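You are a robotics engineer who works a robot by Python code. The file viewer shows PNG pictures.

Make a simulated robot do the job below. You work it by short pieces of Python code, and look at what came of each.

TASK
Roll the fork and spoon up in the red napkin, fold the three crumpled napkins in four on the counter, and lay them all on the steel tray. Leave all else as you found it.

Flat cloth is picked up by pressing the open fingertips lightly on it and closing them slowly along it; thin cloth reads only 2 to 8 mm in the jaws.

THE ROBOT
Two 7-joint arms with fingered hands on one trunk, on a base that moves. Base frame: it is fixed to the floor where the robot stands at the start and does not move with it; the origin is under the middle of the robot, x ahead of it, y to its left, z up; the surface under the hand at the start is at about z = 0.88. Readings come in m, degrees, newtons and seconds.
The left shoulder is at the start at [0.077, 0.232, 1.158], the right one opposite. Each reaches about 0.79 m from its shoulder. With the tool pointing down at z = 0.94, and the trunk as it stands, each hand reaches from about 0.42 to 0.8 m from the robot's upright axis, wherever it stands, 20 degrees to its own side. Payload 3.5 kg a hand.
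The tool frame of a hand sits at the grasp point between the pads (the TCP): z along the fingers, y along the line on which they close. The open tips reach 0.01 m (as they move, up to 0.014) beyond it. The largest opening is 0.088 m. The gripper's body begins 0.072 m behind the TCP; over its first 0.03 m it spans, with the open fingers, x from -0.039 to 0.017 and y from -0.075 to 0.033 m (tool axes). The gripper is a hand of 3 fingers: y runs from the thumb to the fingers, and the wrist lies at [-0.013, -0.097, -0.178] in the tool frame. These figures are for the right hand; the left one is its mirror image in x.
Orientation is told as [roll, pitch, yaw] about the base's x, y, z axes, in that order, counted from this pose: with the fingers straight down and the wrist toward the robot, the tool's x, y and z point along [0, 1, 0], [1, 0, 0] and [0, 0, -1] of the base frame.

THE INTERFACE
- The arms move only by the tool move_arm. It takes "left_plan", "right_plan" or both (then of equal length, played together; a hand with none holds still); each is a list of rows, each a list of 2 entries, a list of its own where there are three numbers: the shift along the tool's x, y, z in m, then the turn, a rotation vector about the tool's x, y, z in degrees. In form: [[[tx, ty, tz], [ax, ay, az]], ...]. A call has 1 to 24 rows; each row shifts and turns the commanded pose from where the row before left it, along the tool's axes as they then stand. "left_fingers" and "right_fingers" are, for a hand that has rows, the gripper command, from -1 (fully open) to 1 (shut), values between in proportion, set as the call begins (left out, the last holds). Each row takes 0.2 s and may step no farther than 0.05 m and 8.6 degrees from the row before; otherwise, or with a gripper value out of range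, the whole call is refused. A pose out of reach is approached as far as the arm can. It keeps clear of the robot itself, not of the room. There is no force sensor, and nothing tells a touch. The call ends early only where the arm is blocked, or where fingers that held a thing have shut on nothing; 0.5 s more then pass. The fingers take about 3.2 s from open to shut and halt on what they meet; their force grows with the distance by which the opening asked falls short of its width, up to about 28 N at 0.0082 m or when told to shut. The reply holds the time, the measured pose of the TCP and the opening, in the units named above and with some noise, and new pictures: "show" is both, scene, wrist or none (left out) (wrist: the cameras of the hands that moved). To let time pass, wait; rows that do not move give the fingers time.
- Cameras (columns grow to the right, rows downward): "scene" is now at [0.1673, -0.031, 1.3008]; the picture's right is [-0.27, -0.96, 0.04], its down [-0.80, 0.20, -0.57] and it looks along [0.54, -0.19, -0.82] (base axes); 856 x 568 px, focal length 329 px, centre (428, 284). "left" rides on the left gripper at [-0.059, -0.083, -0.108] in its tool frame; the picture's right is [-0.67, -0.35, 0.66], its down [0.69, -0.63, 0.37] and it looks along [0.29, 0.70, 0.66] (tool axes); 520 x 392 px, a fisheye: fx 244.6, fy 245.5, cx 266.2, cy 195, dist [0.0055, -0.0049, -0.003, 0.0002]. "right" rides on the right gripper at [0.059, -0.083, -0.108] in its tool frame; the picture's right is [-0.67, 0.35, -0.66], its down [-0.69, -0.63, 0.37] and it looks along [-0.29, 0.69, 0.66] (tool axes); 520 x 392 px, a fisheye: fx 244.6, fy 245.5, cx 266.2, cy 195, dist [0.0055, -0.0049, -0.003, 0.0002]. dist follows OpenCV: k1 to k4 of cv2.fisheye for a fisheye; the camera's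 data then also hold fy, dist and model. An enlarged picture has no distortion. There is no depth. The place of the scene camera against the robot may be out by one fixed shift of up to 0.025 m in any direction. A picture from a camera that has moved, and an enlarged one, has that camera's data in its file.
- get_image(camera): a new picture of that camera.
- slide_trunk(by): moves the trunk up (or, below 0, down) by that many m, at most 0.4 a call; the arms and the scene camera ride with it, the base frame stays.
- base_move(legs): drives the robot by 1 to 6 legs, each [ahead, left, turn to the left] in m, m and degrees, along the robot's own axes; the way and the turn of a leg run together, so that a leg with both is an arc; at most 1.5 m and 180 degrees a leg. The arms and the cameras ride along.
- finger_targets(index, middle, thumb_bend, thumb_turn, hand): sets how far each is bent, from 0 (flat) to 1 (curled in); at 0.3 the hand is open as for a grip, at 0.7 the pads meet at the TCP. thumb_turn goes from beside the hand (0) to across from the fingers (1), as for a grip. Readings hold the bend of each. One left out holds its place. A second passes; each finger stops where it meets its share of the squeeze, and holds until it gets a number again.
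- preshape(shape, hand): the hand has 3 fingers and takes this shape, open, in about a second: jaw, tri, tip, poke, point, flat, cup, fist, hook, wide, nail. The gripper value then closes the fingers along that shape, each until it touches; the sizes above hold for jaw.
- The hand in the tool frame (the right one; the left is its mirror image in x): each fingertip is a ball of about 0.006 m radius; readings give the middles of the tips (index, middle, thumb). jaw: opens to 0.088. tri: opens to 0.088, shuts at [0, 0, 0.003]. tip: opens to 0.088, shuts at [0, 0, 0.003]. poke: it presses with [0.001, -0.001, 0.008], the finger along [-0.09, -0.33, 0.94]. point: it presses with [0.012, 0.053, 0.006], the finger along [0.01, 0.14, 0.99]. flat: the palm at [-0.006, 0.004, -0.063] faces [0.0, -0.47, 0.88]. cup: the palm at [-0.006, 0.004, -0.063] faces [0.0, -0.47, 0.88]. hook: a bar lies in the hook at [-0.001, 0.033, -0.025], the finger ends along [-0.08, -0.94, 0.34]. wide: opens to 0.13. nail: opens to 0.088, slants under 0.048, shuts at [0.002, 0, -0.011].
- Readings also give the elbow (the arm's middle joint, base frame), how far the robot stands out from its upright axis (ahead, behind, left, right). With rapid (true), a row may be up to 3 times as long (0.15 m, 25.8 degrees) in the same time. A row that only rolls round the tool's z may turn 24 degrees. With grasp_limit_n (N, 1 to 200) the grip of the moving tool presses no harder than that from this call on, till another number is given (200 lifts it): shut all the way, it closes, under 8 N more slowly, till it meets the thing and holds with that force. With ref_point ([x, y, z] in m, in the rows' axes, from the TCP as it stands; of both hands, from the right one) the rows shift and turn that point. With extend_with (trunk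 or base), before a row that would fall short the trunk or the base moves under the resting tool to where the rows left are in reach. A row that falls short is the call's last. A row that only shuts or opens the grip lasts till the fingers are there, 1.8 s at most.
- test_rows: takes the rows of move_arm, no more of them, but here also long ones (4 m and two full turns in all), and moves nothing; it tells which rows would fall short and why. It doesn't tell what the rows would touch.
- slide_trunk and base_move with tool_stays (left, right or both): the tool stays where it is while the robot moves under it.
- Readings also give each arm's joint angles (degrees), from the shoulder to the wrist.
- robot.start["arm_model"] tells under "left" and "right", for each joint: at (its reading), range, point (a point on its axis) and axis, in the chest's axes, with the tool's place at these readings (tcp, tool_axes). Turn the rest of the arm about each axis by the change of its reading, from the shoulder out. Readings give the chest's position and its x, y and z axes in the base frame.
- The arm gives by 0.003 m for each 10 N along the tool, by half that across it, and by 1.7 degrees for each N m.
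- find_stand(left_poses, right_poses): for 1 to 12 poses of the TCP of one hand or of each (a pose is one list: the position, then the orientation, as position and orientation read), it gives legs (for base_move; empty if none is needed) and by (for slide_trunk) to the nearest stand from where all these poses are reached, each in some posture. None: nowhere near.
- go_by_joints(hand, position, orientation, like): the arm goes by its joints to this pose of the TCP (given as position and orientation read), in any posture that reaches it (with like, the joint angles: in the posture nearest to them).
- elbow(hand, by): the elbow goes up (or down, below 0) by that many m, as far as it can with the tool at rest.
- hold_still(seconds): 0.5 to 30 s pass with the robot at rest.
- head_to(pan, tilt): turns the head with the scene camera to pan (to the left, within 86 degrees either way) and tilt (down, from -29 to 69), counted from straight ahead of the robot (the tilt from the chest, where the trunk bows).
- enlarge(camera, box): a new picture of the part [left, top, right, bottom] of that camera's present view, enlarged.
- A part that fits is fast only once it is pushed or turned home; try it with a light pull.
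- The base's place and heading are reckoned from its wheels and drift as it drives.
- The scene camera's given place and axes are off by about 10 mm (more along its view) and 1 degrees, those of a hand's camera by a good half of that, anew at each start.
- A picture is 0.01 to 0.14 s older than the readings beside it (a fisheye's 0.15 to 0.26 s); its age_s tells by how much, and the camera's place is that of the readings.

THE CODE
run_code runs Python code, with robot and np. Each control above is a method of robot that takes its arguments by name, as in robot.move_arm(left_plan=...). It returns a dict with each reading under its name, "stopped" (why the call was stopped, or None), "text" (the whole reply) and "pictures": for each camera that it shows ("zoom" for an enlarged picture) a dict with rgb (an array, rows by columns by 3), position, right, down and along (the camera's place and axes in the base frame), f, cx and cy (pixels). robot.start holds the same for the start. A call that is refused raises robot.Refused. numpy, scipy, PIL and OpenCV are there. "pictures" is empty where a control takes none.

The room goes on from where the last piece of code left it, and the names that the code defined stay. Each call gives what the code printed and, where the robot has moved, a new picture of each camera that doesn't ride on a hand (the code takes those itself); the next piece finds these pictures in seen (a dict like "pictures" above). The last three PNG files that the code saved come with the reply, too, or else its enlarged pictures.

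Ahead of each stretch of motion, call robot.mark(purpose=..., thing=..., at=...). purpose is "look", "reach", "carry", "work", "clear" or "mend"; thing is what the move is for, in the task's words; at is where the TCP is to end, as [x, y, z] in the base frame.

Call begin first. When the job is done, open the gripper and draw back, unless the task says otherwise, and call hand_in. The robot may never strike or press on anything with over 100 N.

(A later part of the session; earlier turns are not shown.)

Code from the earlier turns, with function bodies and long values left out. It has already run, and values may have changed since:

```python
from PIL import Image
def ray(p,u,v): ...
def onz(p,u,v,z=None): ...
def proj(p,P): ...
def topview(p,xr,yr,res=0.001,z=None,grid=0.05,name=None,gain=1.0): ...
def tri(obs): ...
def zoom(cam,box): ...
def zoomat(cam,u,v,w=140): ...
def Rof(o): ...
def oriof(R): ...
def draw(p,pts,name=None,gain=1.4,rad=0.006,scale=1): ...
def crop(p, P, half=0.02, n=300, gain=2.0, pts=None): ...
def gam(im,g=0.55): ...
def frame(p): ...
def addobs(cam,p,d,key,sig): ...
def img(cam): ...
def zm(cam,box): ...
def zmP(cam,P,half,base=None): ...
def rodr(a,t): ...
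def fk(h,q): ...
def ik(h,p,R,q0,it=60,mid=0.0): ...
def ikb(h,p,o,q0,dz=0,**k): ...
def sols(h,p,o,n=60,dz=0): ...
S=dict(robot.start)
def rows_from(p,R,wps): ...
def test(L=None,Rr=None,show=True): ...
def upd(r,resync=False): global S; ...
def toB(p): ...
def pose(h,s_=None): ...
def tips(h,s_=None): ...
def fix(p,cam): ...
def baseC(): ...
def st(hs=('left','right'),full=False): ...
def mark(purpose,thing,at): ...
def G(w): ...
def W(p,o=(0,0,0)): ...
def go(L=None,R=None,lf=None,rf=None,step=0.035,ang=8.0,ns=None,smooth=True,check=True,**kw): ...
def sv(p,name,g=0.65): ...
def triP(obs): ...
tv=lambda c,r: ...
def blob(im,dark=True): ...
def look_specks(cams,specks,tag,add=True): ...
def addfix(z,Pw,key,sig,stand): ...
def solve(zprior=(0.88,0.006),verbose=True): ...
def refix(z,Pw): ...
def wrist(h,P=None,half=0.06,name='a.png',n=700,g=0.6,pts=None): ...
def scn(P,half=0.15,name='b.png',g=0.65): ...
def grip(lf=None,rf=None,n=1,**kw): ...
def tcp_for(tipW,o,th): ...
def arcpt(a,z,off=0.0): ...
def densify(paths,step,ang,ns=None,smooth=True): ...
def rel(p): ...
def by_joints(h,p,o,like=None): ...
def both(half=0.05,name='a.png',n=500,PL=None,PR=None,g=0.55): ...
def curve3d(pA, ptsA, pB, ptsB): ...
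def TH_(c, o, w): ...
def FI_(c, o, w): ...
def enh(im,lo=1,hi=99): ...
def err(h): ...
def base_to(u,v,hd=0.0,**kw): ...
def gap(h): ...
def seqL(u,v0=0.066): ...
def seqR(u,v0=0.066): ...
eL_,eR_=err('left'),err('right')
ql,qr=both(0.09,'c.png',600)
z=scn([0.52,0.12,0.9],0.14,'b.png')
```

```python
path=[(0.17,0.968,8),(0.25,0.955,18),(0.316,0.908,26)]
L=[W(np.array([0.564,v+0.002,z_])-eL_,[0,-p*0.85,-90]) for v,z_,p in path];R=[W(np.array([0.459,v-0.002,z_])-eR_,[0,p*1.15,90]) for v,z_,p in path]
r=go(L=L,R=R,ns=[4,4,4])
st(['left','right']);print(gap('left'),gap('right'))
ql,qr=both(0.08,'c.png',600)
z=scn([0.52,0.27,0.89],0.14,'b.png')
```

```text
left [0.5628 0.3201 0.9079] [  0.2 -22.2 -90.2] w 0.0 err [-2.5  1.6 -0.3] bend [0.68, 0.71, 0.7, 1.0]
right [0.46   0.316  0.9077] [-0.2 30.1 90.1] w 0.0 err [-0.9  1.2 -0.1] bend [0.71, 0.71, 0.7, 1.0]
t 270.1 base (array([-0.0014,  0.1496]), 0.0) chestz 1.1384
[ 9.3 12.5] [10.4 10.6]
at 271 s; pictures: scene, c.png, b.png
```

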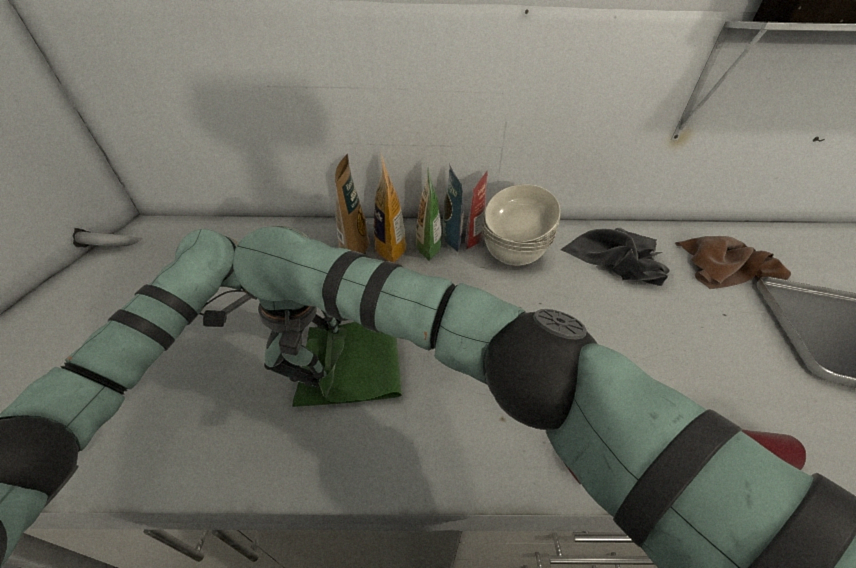

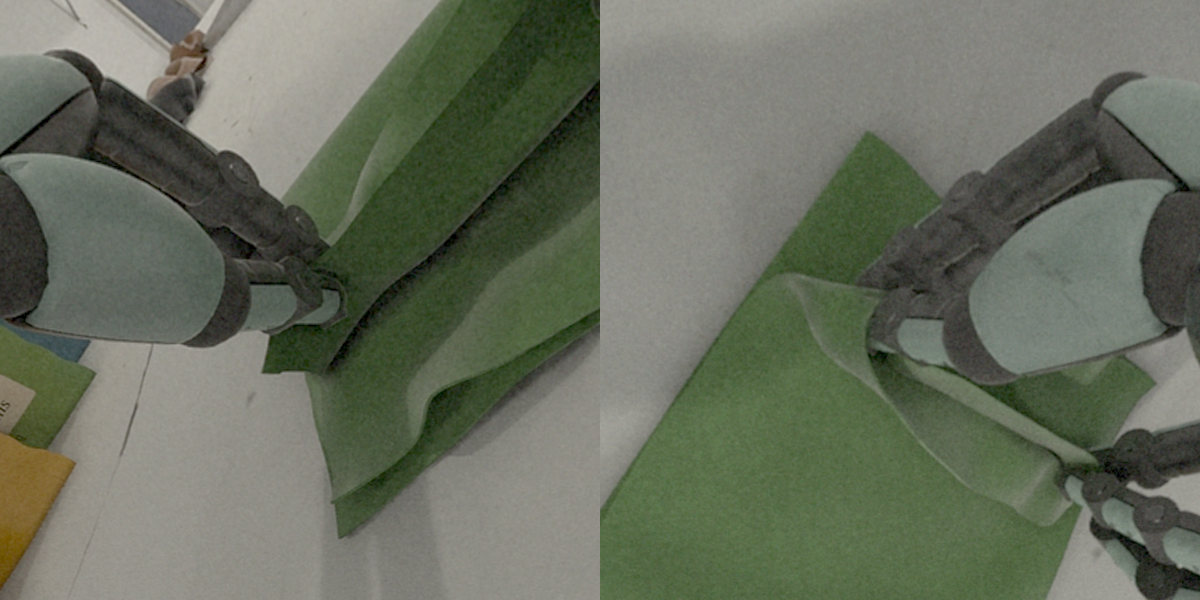

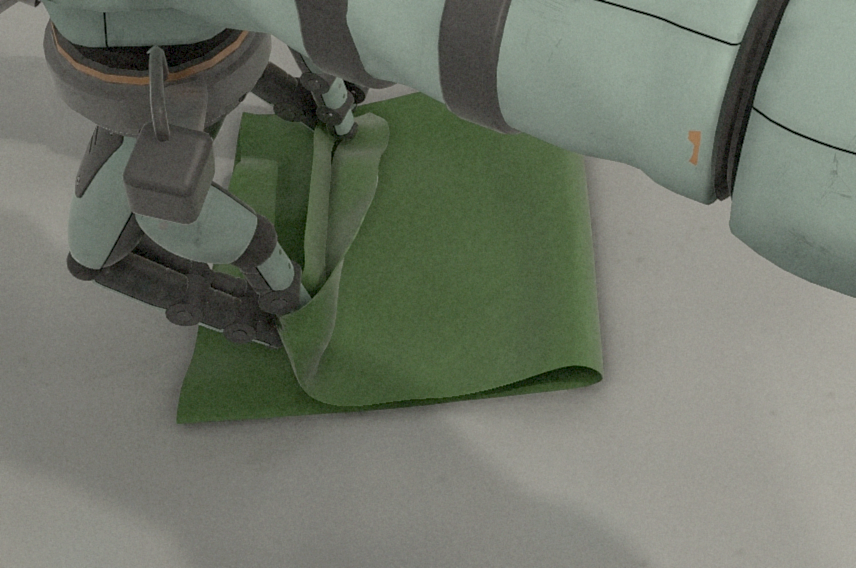

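```python
eL_,eR_=err('left'),err('right')
def LR(v,z_,pl_,pr_): return W(np.array([0.564,v+0.003,z_])-eL_,[0,pl_,-90]),W(np.array([0.457,v-0.002,z_])-eR_,[0,pr_,90])
a=LR(0.326,0.903,-20,28)
r=go(L=[a[0]],R=[a[1]],ns=[2])
a=LR(0.328,0.904,-8,10)
r=go(L=[a[0]],R=[a[1]],lf=G(0.028),rf=G(0.028),ns=[6],smooth=False)
st(['left','right']);print(tips('left'),tips('right'))
ql,qr=both(0.08,'c.png',600)
z=scn([0.52,0.27,0.89],0.14,'b.png')
```

```text
left [0.5641 0.3285 0.9042] [  0.1  -8.3 -89.9] w 0.0254 err [-2.4 -0.9 -0.1] bend [0.57, 0.57, 0.59, 1.0]
right [0.4567 0.3247 0.9044] [-0.2 10.  90.1] w 0.0284 err [-1.2 -0.2  0.3] bend [0.58, 0.57, 0.58, 1.0]
t 276.1 base (array([-0.0014,  0.1496]), 0.0) chestz 1.1389
[[0.5587 0.3083 0.9031]
 [0.5733 0.3078 0.9036]
 [0.5641 0.3488 0.8982]] [[0.4513 0.344  0.8978]
 [0.4666 0.3433 0.8972]
 [0.4571 0.3033 0.9051]]
at 276 s; pictures: scene, c.png, b.png
```

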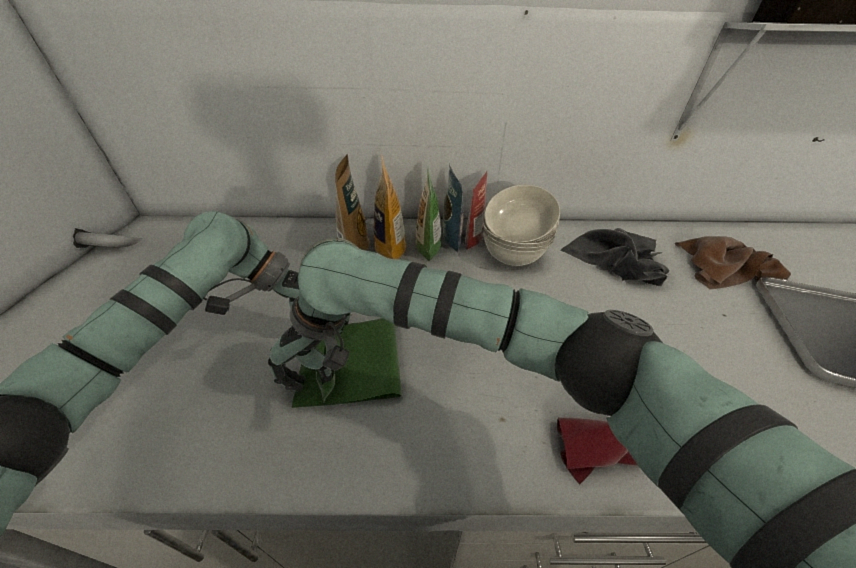

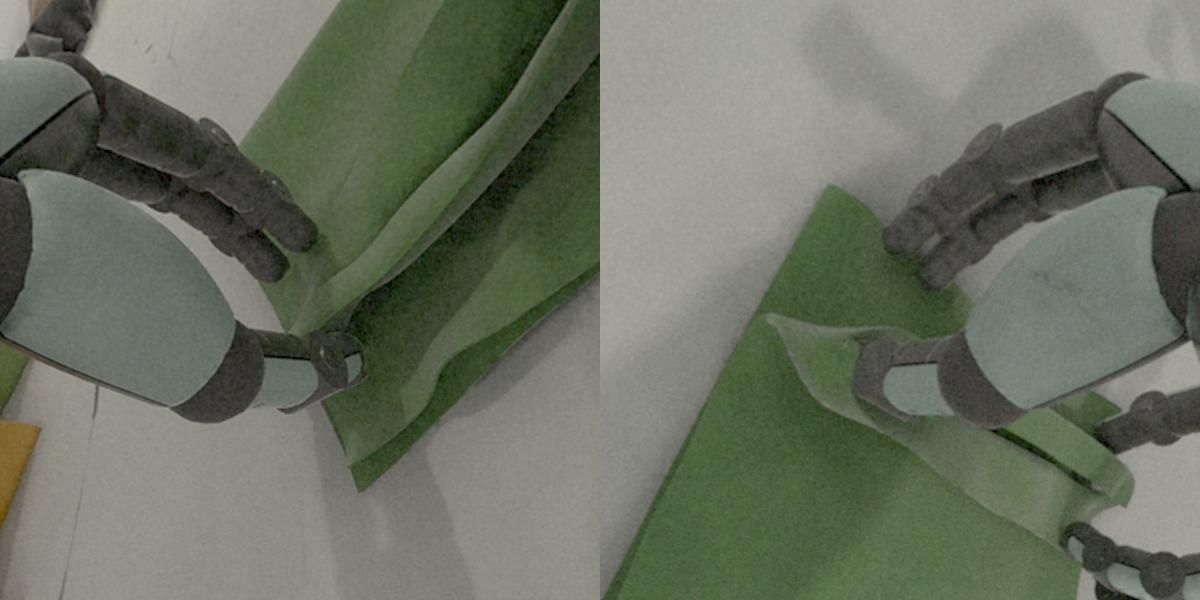

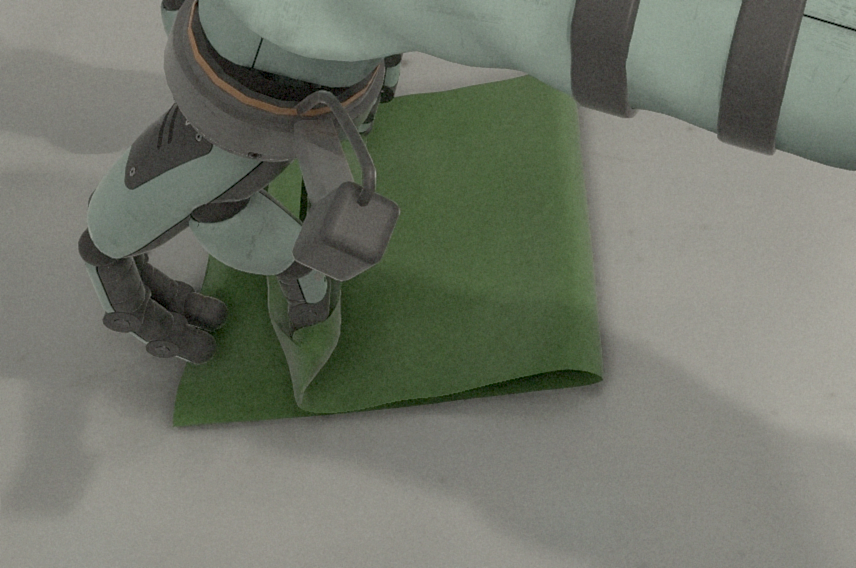

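```python
a=LR(0.352,0.902,0,0);b=LR(0.385,0.902,0,0)
r=go(L=[a[0],b[0]],R=[a[1],b[1]],ns=[4,5],smooth=False)
ql,qr=both(0.09,'c.png',600,PL=[0.56,0.33,0.89],PR=[0.46,0.33,0.89])
z=scn([0.52,0.27,0.89],0.14,'b.png')
```

```text
at 278 s; pictures: scene, c.png, b.png
```

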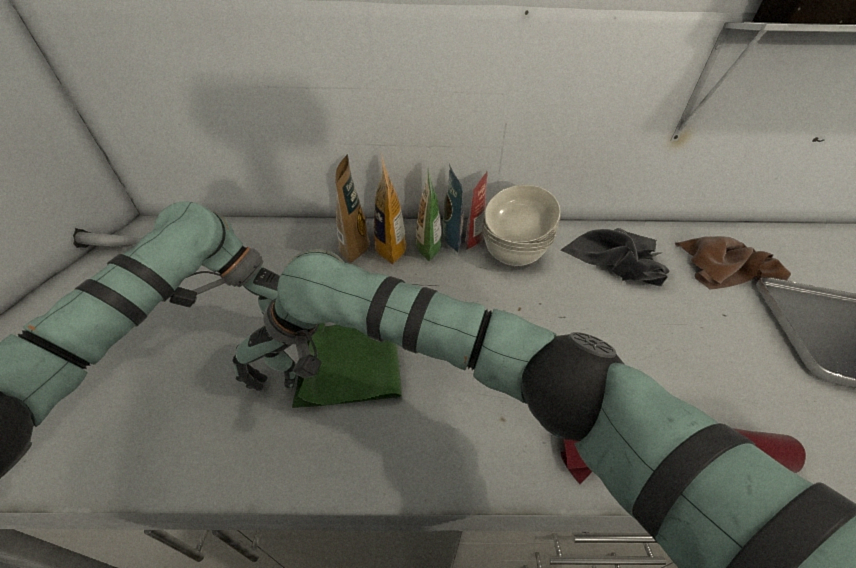

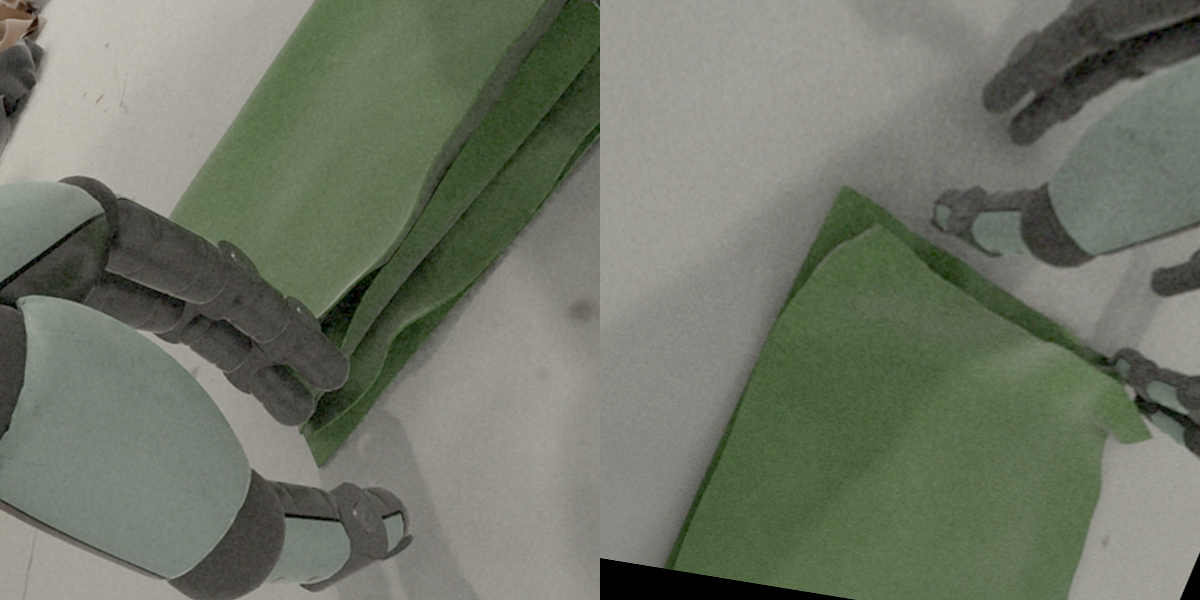

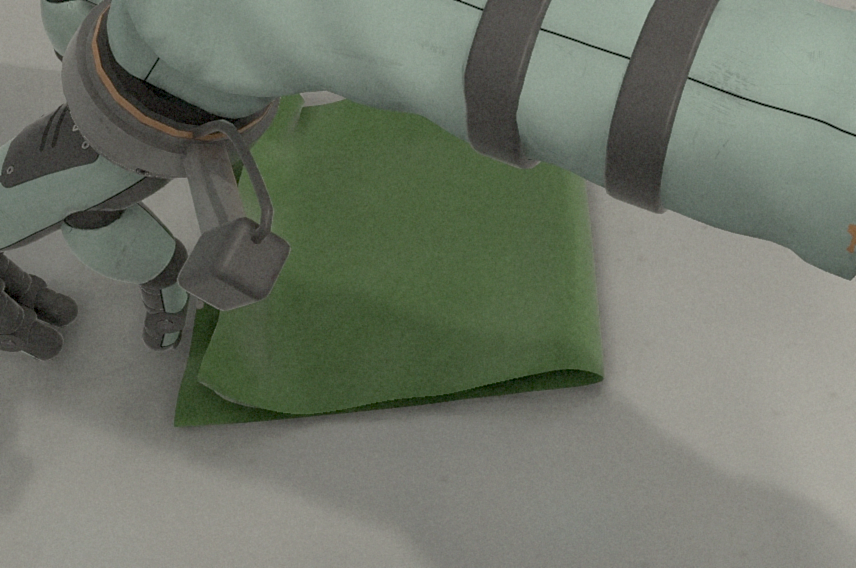

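```python
mark('clear','green napkin',[0.55,0.36,1.05])
L=[W([0.566,0.412,0.905],[0,0,-90]),W([0.56,0.42,0.97],[0,0,-70]),W([0.53,0.38,1.06],[0,-10,-20])]
R=[W([0.458,0.385,0.93],[0,0,90]),W([0.47,0.24,1.01],[0,0,70]),W([0.53,-0.02,1.06],[0,-10,20])]
r=go(L=L,R=R,ns=[2,5,7])
st(['left','right'],True)
z=scn([0.52,0.27,0.89],0.14,'b.png')
topview(z,(0.40,0.64),(0.14,0.40),0.0004,z=0.888,name='c.png',gain=1.5);
zg=scn([0.82,-0.3,0.89],0.17,'a.png',0.5)
```

```text
left [0.5275 0.3786 1.0599] [  0.2 -10.  -20.2] w 0.0252 err [-2.5 -1.4 -0.1] bend [0.57, 0.57, 0.59, 1.0] q [60.9, 75.2, -30.6, 118.6, 91.4, -81.9, 60.1] el [0.23 0.64 1.13]
right [ 0.5285 -0.0208  1.0598] [ -0.2 -10.3  20.2] w 0.0284 err [-1.5 -0.8 -0.2] bend [0.58, 0.57, 0.58, 1.0] q [77.6, 73.6, -50.0, 120.4, 86.6, -78.8, 71.9] el [ 0.27 -0.32  1.17]
t 282.2 base (array([-0.0014,  0.1496]), 0.0) chestz 1.1389
at 282 s; pictures: scene, b.png, c.png, a.png
```

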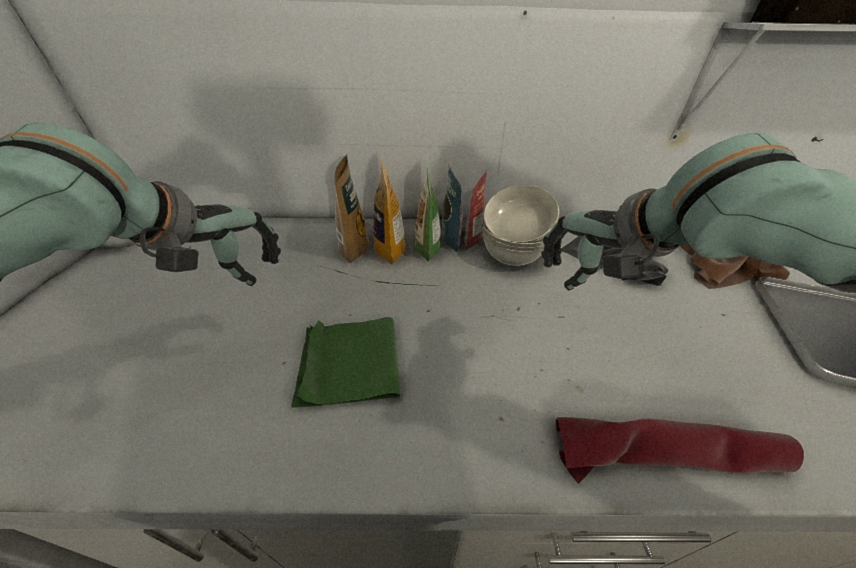

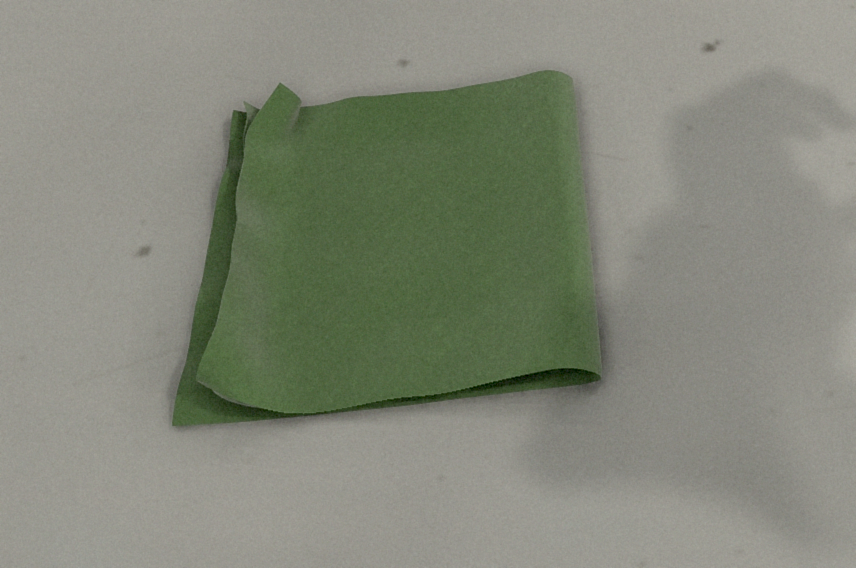

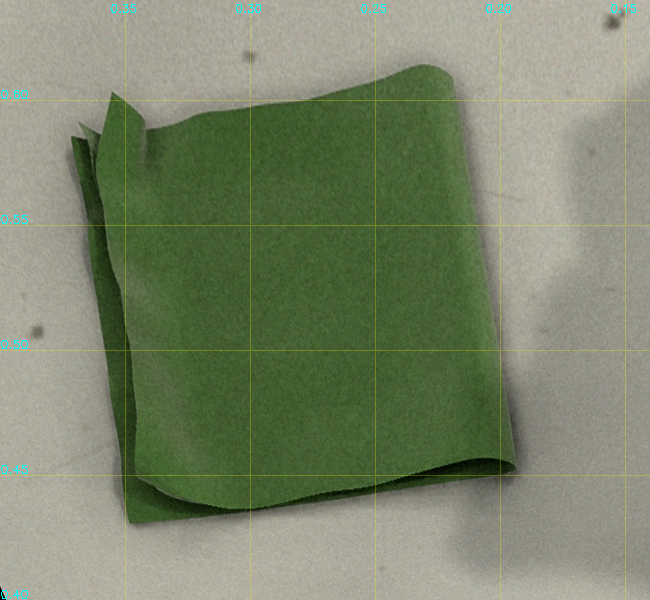

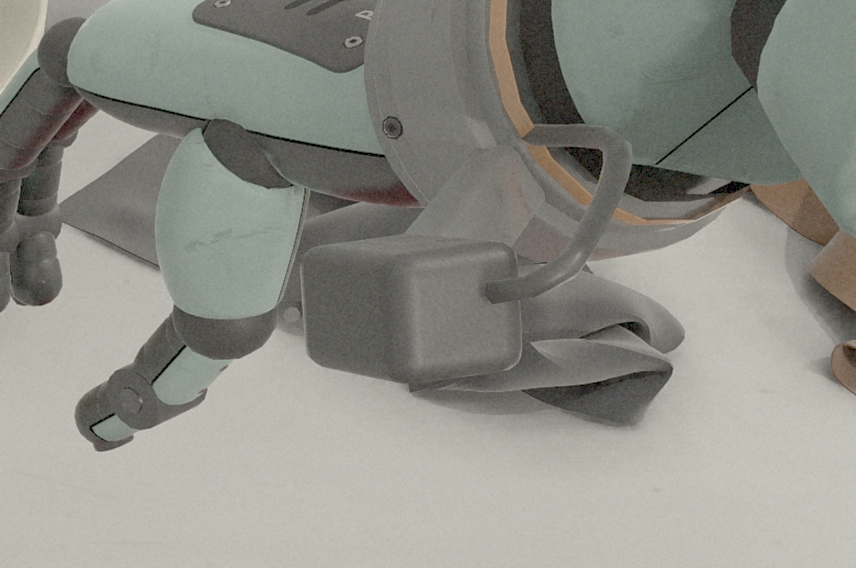

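```python
mark('reach','grey napkin',[0.75,-0.3,1.0])
r=base_to(0.0,-0.25);print(baseC())
zg=scn([0.82,-0.3,0.89],0.14,'a.png',0.45)
zb=scn([0.8,-0.55,0.89],0.14,'b.png',0.5)
pl=img('left');pr=img('right')
Image.fromarray(gam(np.hstack([pl['rgb'],pr['rgb']]),0.6)).resize((1560,588),Image.LANCZOS).save('c.png')
```

```text
(array([ 0.0044, -0.248 ]), 0.0)
at 285 s; pictures: scene, a.png, b.png, c.png
```

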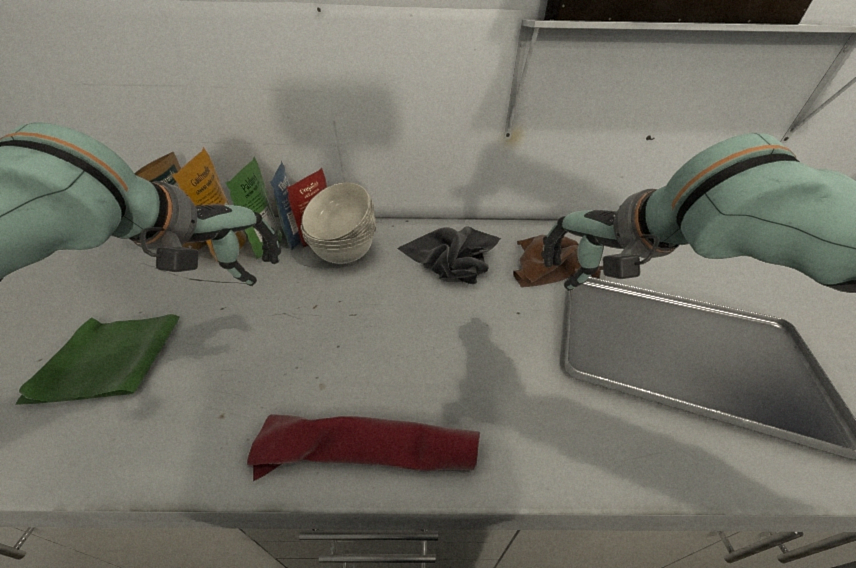

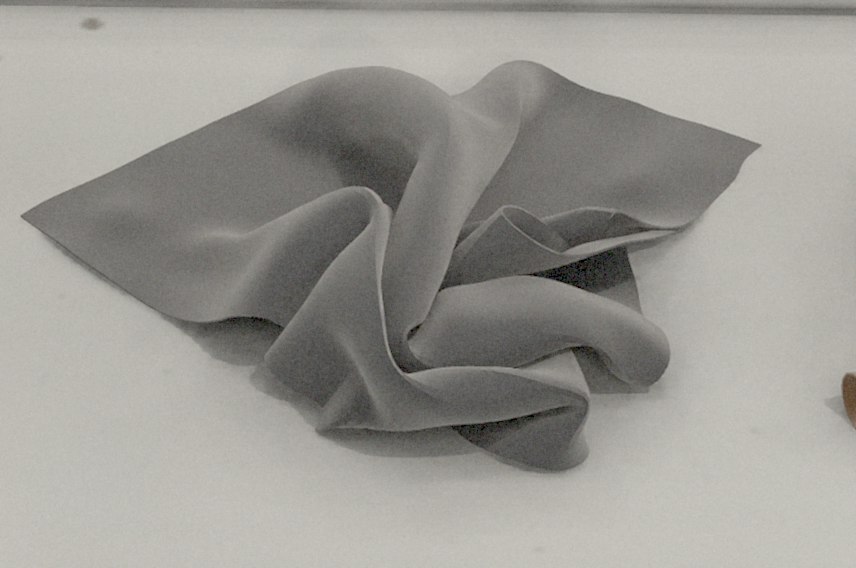

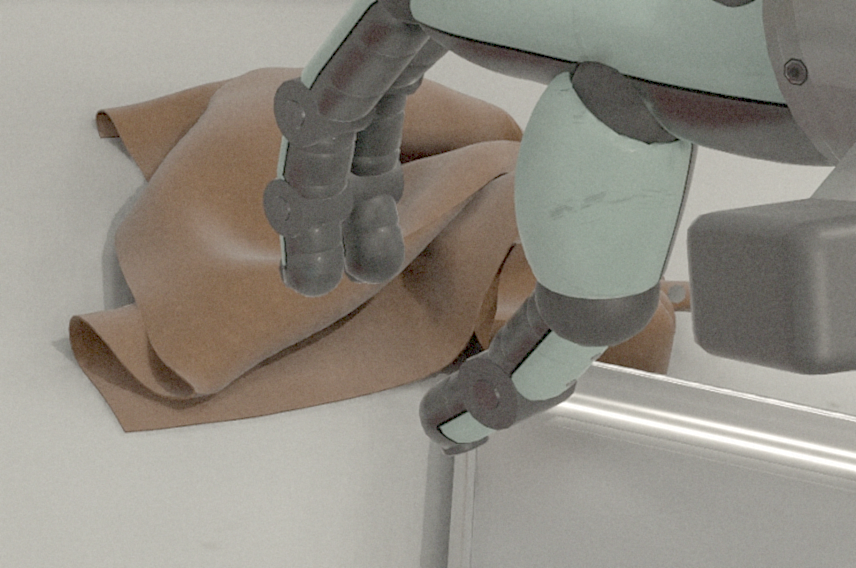

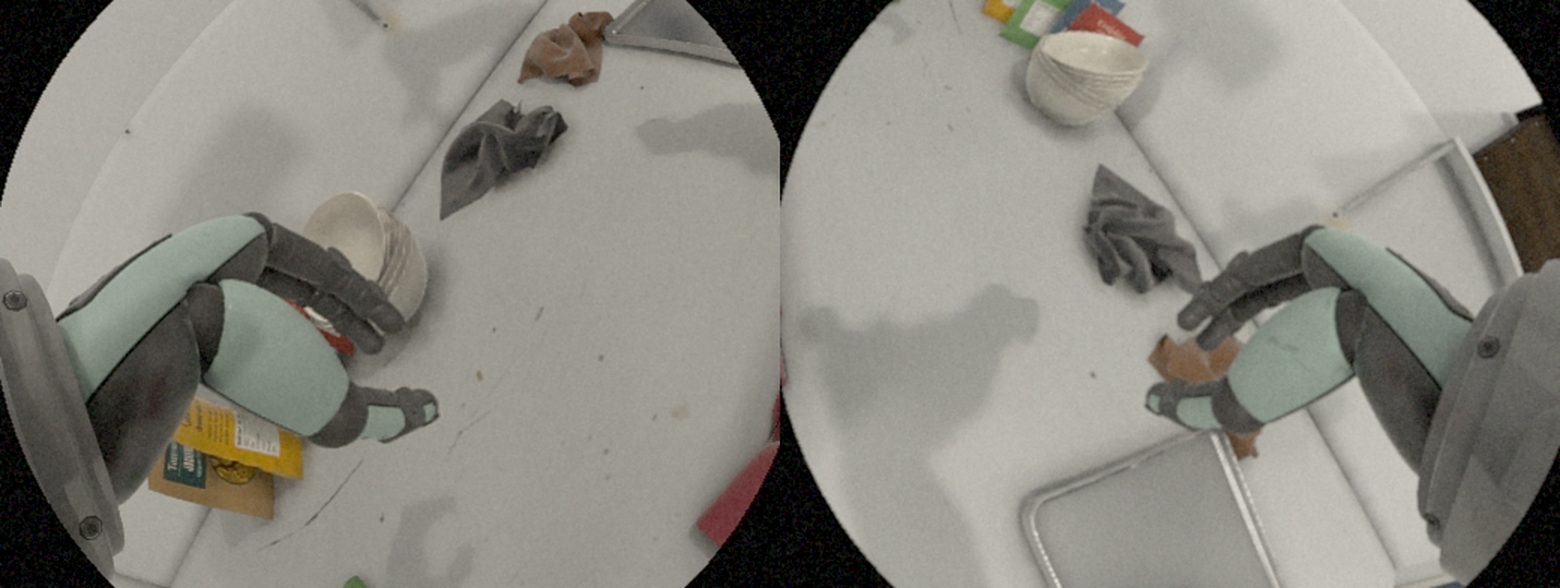

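```python
Pg=np.array([0.79,-0.31,0.895])
ql=crop(zmP('left',Pg,0.14),Pg,0.12,800);qr=crop(zmP('right',Pg,0.14),Pg,0.12,800)
Image.fromarray(gam(ql['rgb'],0.45)).save('a.png');Image.fromarray(gam(qr['rgb'],0.45)).save('b.png')
for a in [(22,216),(760,145),(318,430),(648,392)]: print(onz(zg,*a,0.883))
zg2=scn([0.76,-0.3,0.895],0.07,'c.png',0.45)
```

```text
[ 0.8521 -0.1625  0.883 ]
[ 0.9066 -0.4226  0.883 ]
[ 0.7387 -0.2621  0.883 ]
[ 0.7606 -0.3649  0.883 ]
at 285 s; pictures: a.png, b.png, c.png
```

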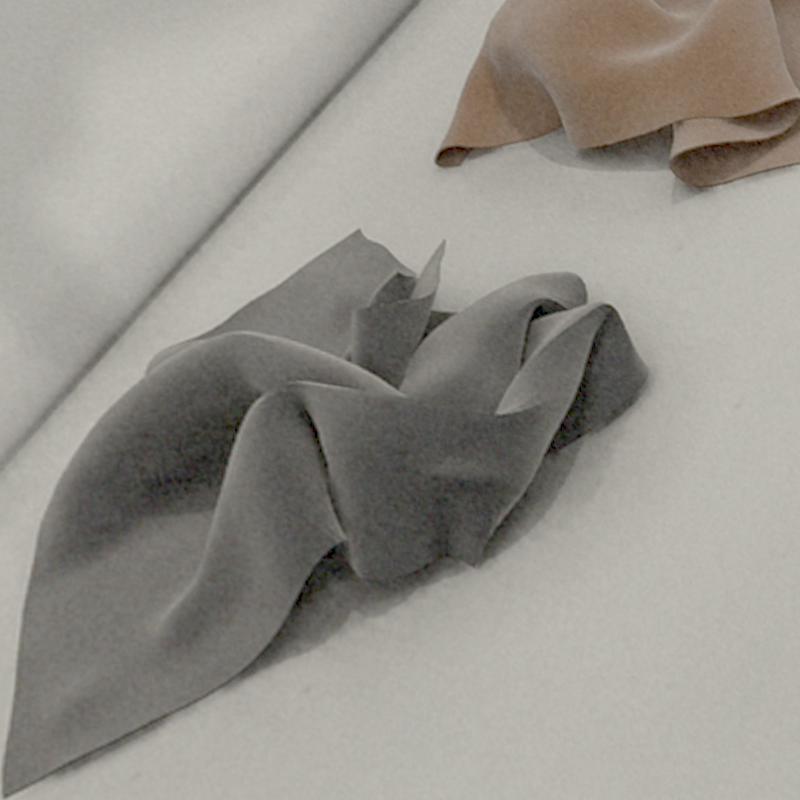

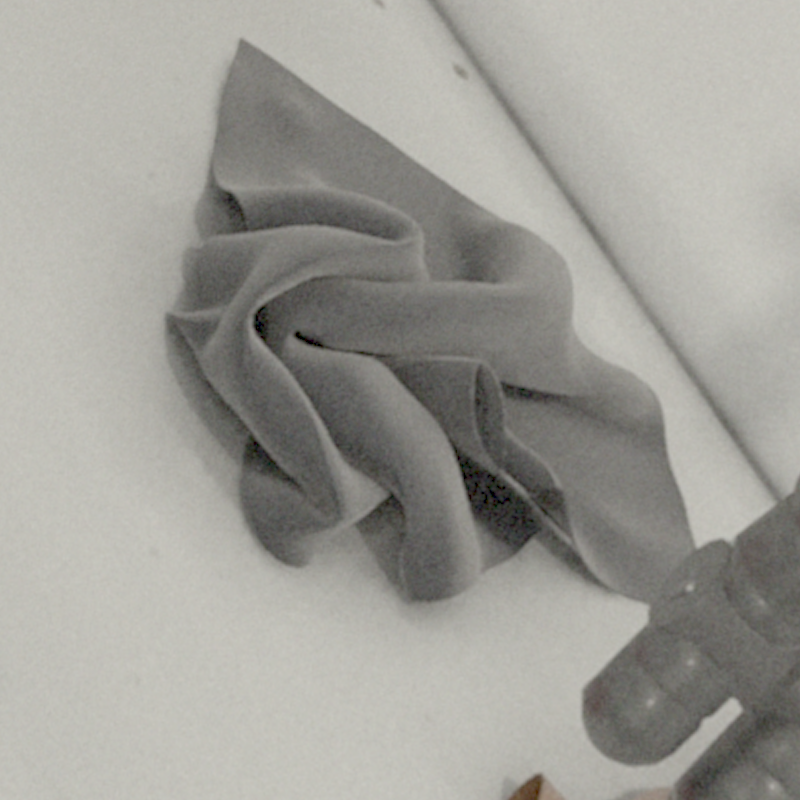

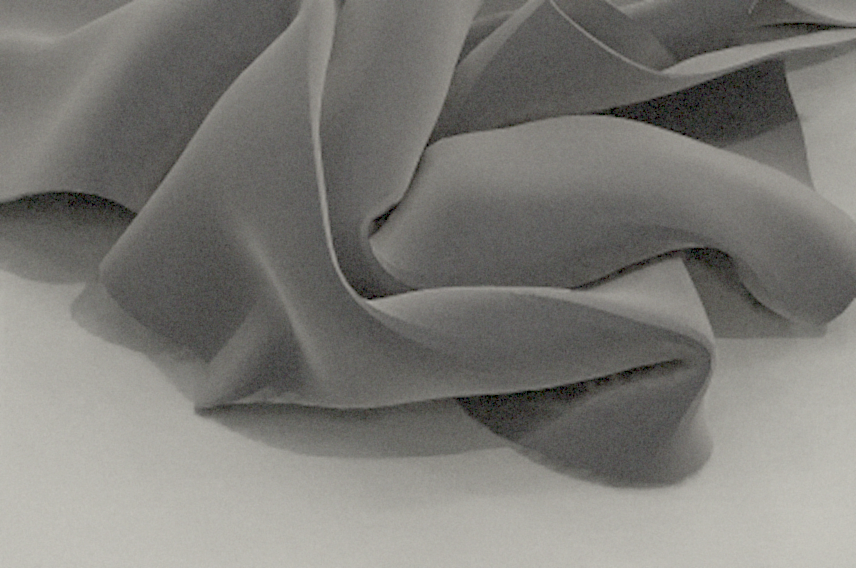

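```python
Pg=np.array([0.75,-0.28,0.895])
ql=crop(zmP('left',Pg,0.07),Pg,0.06,700);qr=crop(zmP('right',Pg,0.07),Pg,0.06,700);zs=crop(zmP('scene',Pg,0.09),Pg,0.06,700)
Image.fromarray(gam(ql['rgb'],0.42)).save('a.png');Image.fromarray(gam(qr['rgb'],0.42)).save('b.png');Image.fromarray(gam(zs['rgb'],0.42)).save('c.png')
print(ql['position'],qr['position'],zs['position'])
print({k:v for k,v in S.items() if 'out' in k or 'ahead' in k or 'chest' in k})
```

```text
[ 0.419  -0.0387  1.1468] [ 0.4072 -0.3922  1.1526] [ 0.1882 -0.2405  1.3256]
{'stands out': [0.58, 0.26, 0.57, 0.53], 'chest position': [-0.0193, -0.2462, 1.1389], 'chest axes': [[0.9757, -0.1562, -0.1535], [0.1577, 0.9875, -0.0025], [0.1519, -0.0218, 0.9882]]}
at 285 s; pictures: a.png, b.png, c.png
```

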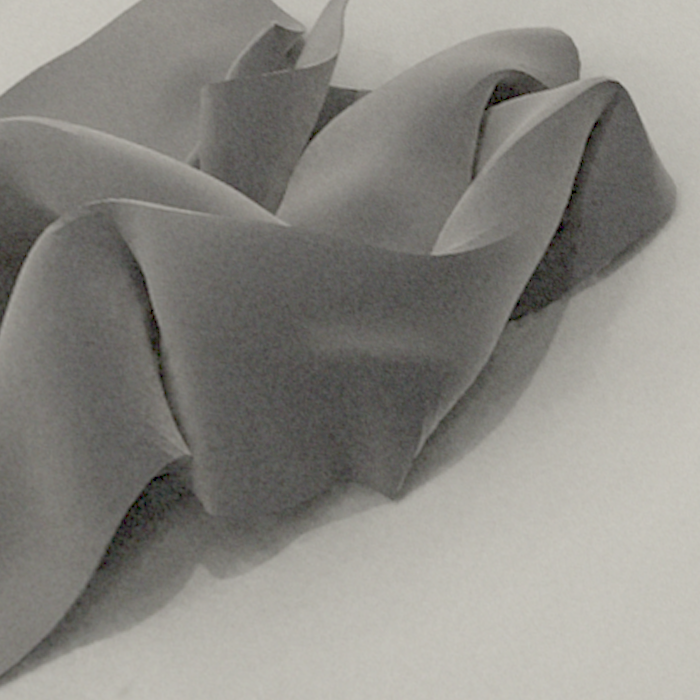

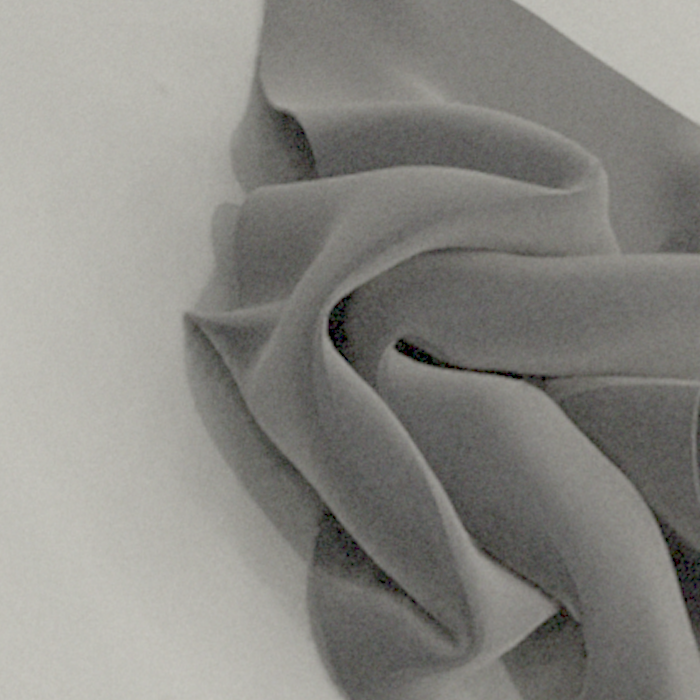

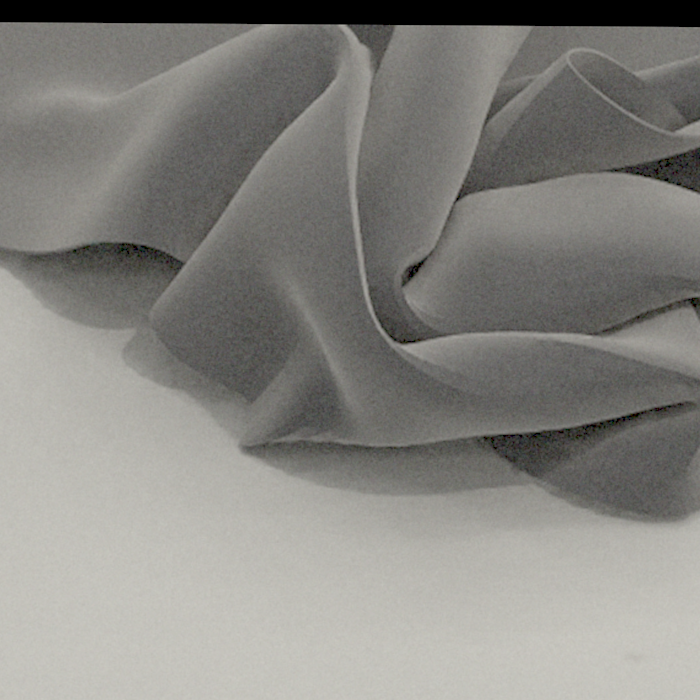

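```python
print('tip',tri([(ql,399,498),(qr,186,315),(zs,240,447)]))
fL=[(399,498),(415,460),(440,420),(475,380),(500,330),(530,275),(560,220),(585,150),(600,110)]
fR=[(186,315),(215,350),(240,390),(265,435),(305,480),(340,530),(400,590),(455,645)]
print(curve3d(ql,fL,qr,fR))
lL=[(399,498),(350,482),(300,500),(260,514),(215,516)]
lR=[(186,315),(225,310),(237,280),(237,230),(247,193)]
print(curve3d(ql,lL,qr,lR))
rL=[(110,200),(200,213),(290,227),(360,245),(435,255)]
rR=[(565,190),(500,220),(440,248),(380,272),(335,300),(327,340)]
print(curve3d(ql,rL,zs,[(350,40),(355,120),(353,190),(362,270),(378,325),(400,345)]))
print(tri([(ql,400,340),(zs,310,320),(qr,295,300)]))
```

```text
tip (array([ 0.7349, -0.2606,  0.882 ]), array([0.0017, 0.0011, 0.0027]))
[[ 0.7341 -0.2602  0.881   0.0006]
 [ 0.7327 -0.2663  0.8835  0.    ]
 [ 0.7452 -0.2847  0.8735  0.    ]
 [ 0.7132 -0.2708  0.8991  0.    ]
 [ 0.7288 -0.2934  0.8877  0.    ]
 [ 0.7301 -0.3065  0.8882  0.    ]
 [ 0.7254 -0.3146  0.8937  0.    ]
 [ 0.7279 -0.3301  0.8961  0.    ]
 [ 0.7253 -0.3356  0.9001  0.0008]]
[[ 0.7341 -0.2602  0.881   0.0006]
 [ 0.7435 -0.2604  0.8833  0.    ]
 [ 0.7493 -0.2538  0.8852  0.    ]
 [ 0.7524 -0.2477  0.8879  0.    ]
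 [ 0.7569 -0.2433  0.8907  0.002 ]]
[[ 0.7848 -0.2796  0.93    0.    ]
 [ 0.7641 -0.2795  0.9271  0.    ]
 [ 0.7449 -0.2796  0.9239  0.    ]
 [ 0.7341 -0.2816  0.9182  0.    ]
 [ 0.7256 -0.2863  0.9131  0.0032]]
(array([ 0.7307, -0.2731,  0.908 ]), array([0.0043, 0.0063, 0.0021]))
at 285 s; pictures: none, as the robot has not moved
```

```python
mark('reach','grey napkin (front corner)',[0.736,-0.268,0.889])
o=[0,-8,-45]
L=[W([0.66,-0.19,1.0],[0,-10,-38]),W([0.738,-0.272,0.945],o)]
print(test(L+[W([0.736,-0.268,0.8885],o),W([0.65,-0.21,0.8885],o)]))
r=go(L=L,lf=G(0.004),ns=[5,5])
st(['left'],True);print(tips('left'))
q,_=wrist('left',P=[0.738,-0.27,0.90],half=0.06,name='a.png',g=0.45,pts=[[0.735,-0.2606,0.882],[0.737,-0.270,0.882]])
```

```text
left hand would fall short: row 2, 3 (row 2: the arm is stretched; short by 0.019 m and 1.0 degrees; another posture of the arm reaches the last pose; with extend_with the robot looks for a place from which the rows are in reach)
False
left hand would fall short: row 11 (row 11: the arm is stretched; short by 0.018 m and 1.0 degrees; the last pose is in reach with the trunk moved by -0.05 m; with extend_with the robot looks for a place from which the rows are in reach)
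Traceback (most recent call last):
  File "code137", line 5, in <module>
    r=go(L=L,lf=G(0.004),ns=[5,5])
  File "code14", line 24, in go
    test(*[[D[h][i] for i in idx] if h in D else None for h in('left','right')]);raise RuntimeError('out of reach')
                                                                                 ^^^^^^^^^^^^^^^^^^^^^^^^^^^^^^^^^^
RuntimeError: out of reach
at 285 s; pictures: scene
```

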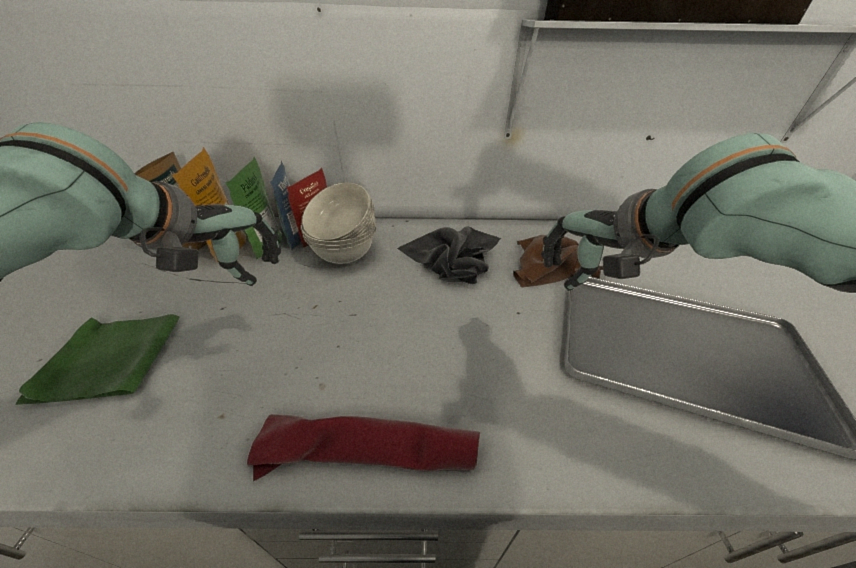

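```python
for o in ([0,-15,-40],[0,-20,-35],[0,-25,-35]):
    L=[W([0.66,-0.19,1.0],[0,-12,-32]),W([0.738,-0.272,0.945],o)]
    ok=test(L+[W([0.738,-0.272,0.8885],o),W([0.65,-0.21,0.8885],o)],show=False);print(o,ok)
    if ok: break
if ok:
    r=go(L=L,lf=G(0.004),ns=[5,5])
    st(['left'],True);print(tips('left'))
    q,_=wrist('left',P=[0.738,-0.27,0.90],half=0.06,name='a.png',g=0.45,pts=[[0.735,-0.2606,0.882],[0.737,-0.270,0.882]])
```

```text
[0, -15, -40] False
[0, -20, -35] True
left [ 0.7384 -0.2728  0.9443] [  0.2 -19.9 -34.8] w 0.003 err [ 0.4 -0.8 -0.7] bend [0.68, 0.67, 0.69, 1.0] q [81.3, 16.3, -44.6, 43.6, 68.0, -44.5, 13.0] el [ 0.37 -0.03  1.07]
t 288.2 base (array([ 0.0043, -0.2481]), 0.0) chestz 1.1389
[[ 0.7424 -0.2806  0.9431]
 [ 0.7517 -0.2695  0.9434]
 [ 0.7326 -0.2691  0.9384]]
at 288 s; pictures: scene, a.png
```

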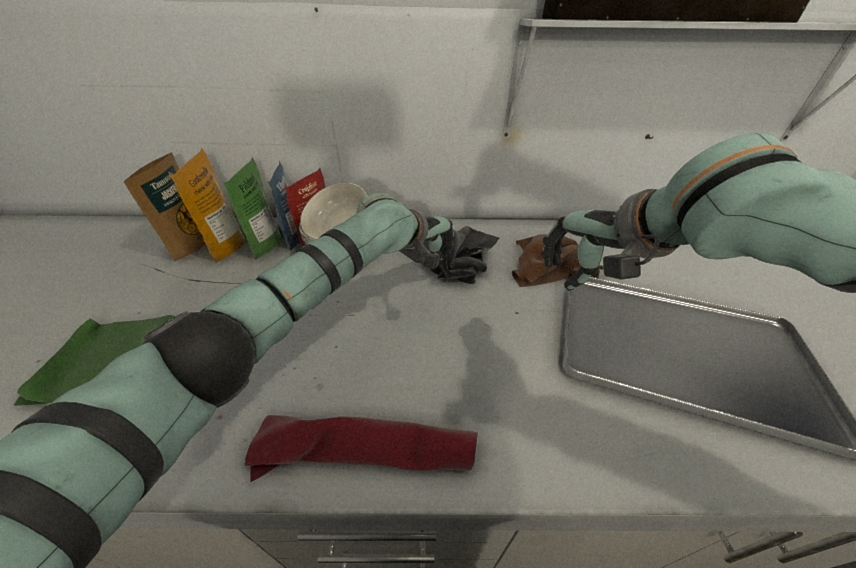

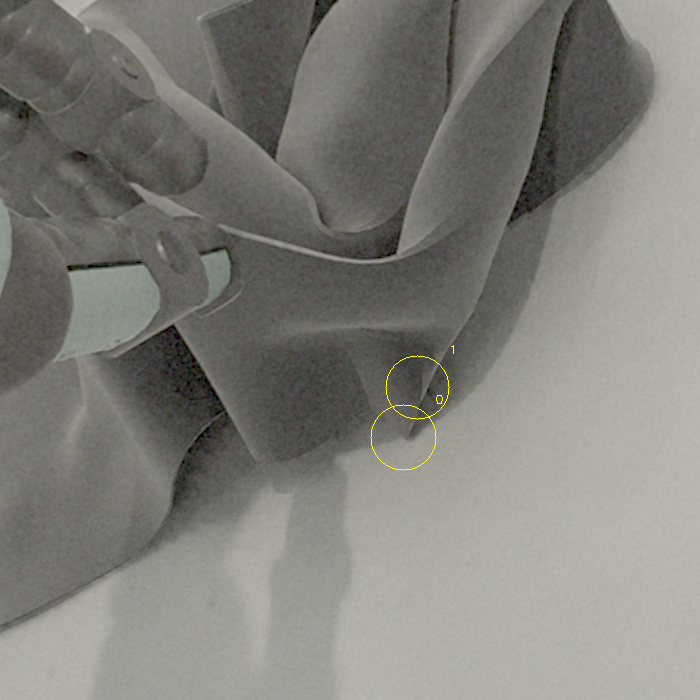

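```python
e=err('left')
mark('work','grey napkin (draw corner out)',[0.655,-0.215,0.891])
r=go(L=[W(np.array([0.739,-0.272,0.892])-e,[0,-20,-35])],ns=[6])
print(tips('left'),err('left'))
q,a=wrist('left',half=0.06,name=None,n=600,g=0.45)
r=go(L=[W(np.array([0.70,-0.245,0.8915])-e,[0,-17,-36]),W(np.array([0.66,-0.215,0.891])-e,[0,-14,-38])],ns=[4,4])
print(tips('left'),err('left'))
q,b=wrist('left',half=0.08,name=None,n=600,g=0.45)
Image.fromarray(np.hstack([a,b])).save('b.png')
Pg=np.array([0.71,-0.26,0.89]);qr=crop(zmP('right',Pg,0.14),Pg,0.12,700);sv(qr,'c.png',0.45)
```

```text
[[ 0.7425 -0.2795  0.8919]
 [ 0.7518 -0.2684  0.8922]
 [ 0.7333 -0.2684  0.8891]] [-0.0001 -0.0004  0.0004]
[[ 0.6607 -0.2236  0.8909]
 [ 0.6717 -0.2117  0.8911]
 [ 0.6513 -0.2091  0.8896]] [-0.0012  0.      0.0013]
at 292 s; pictures: scene, b.png, c.png
```

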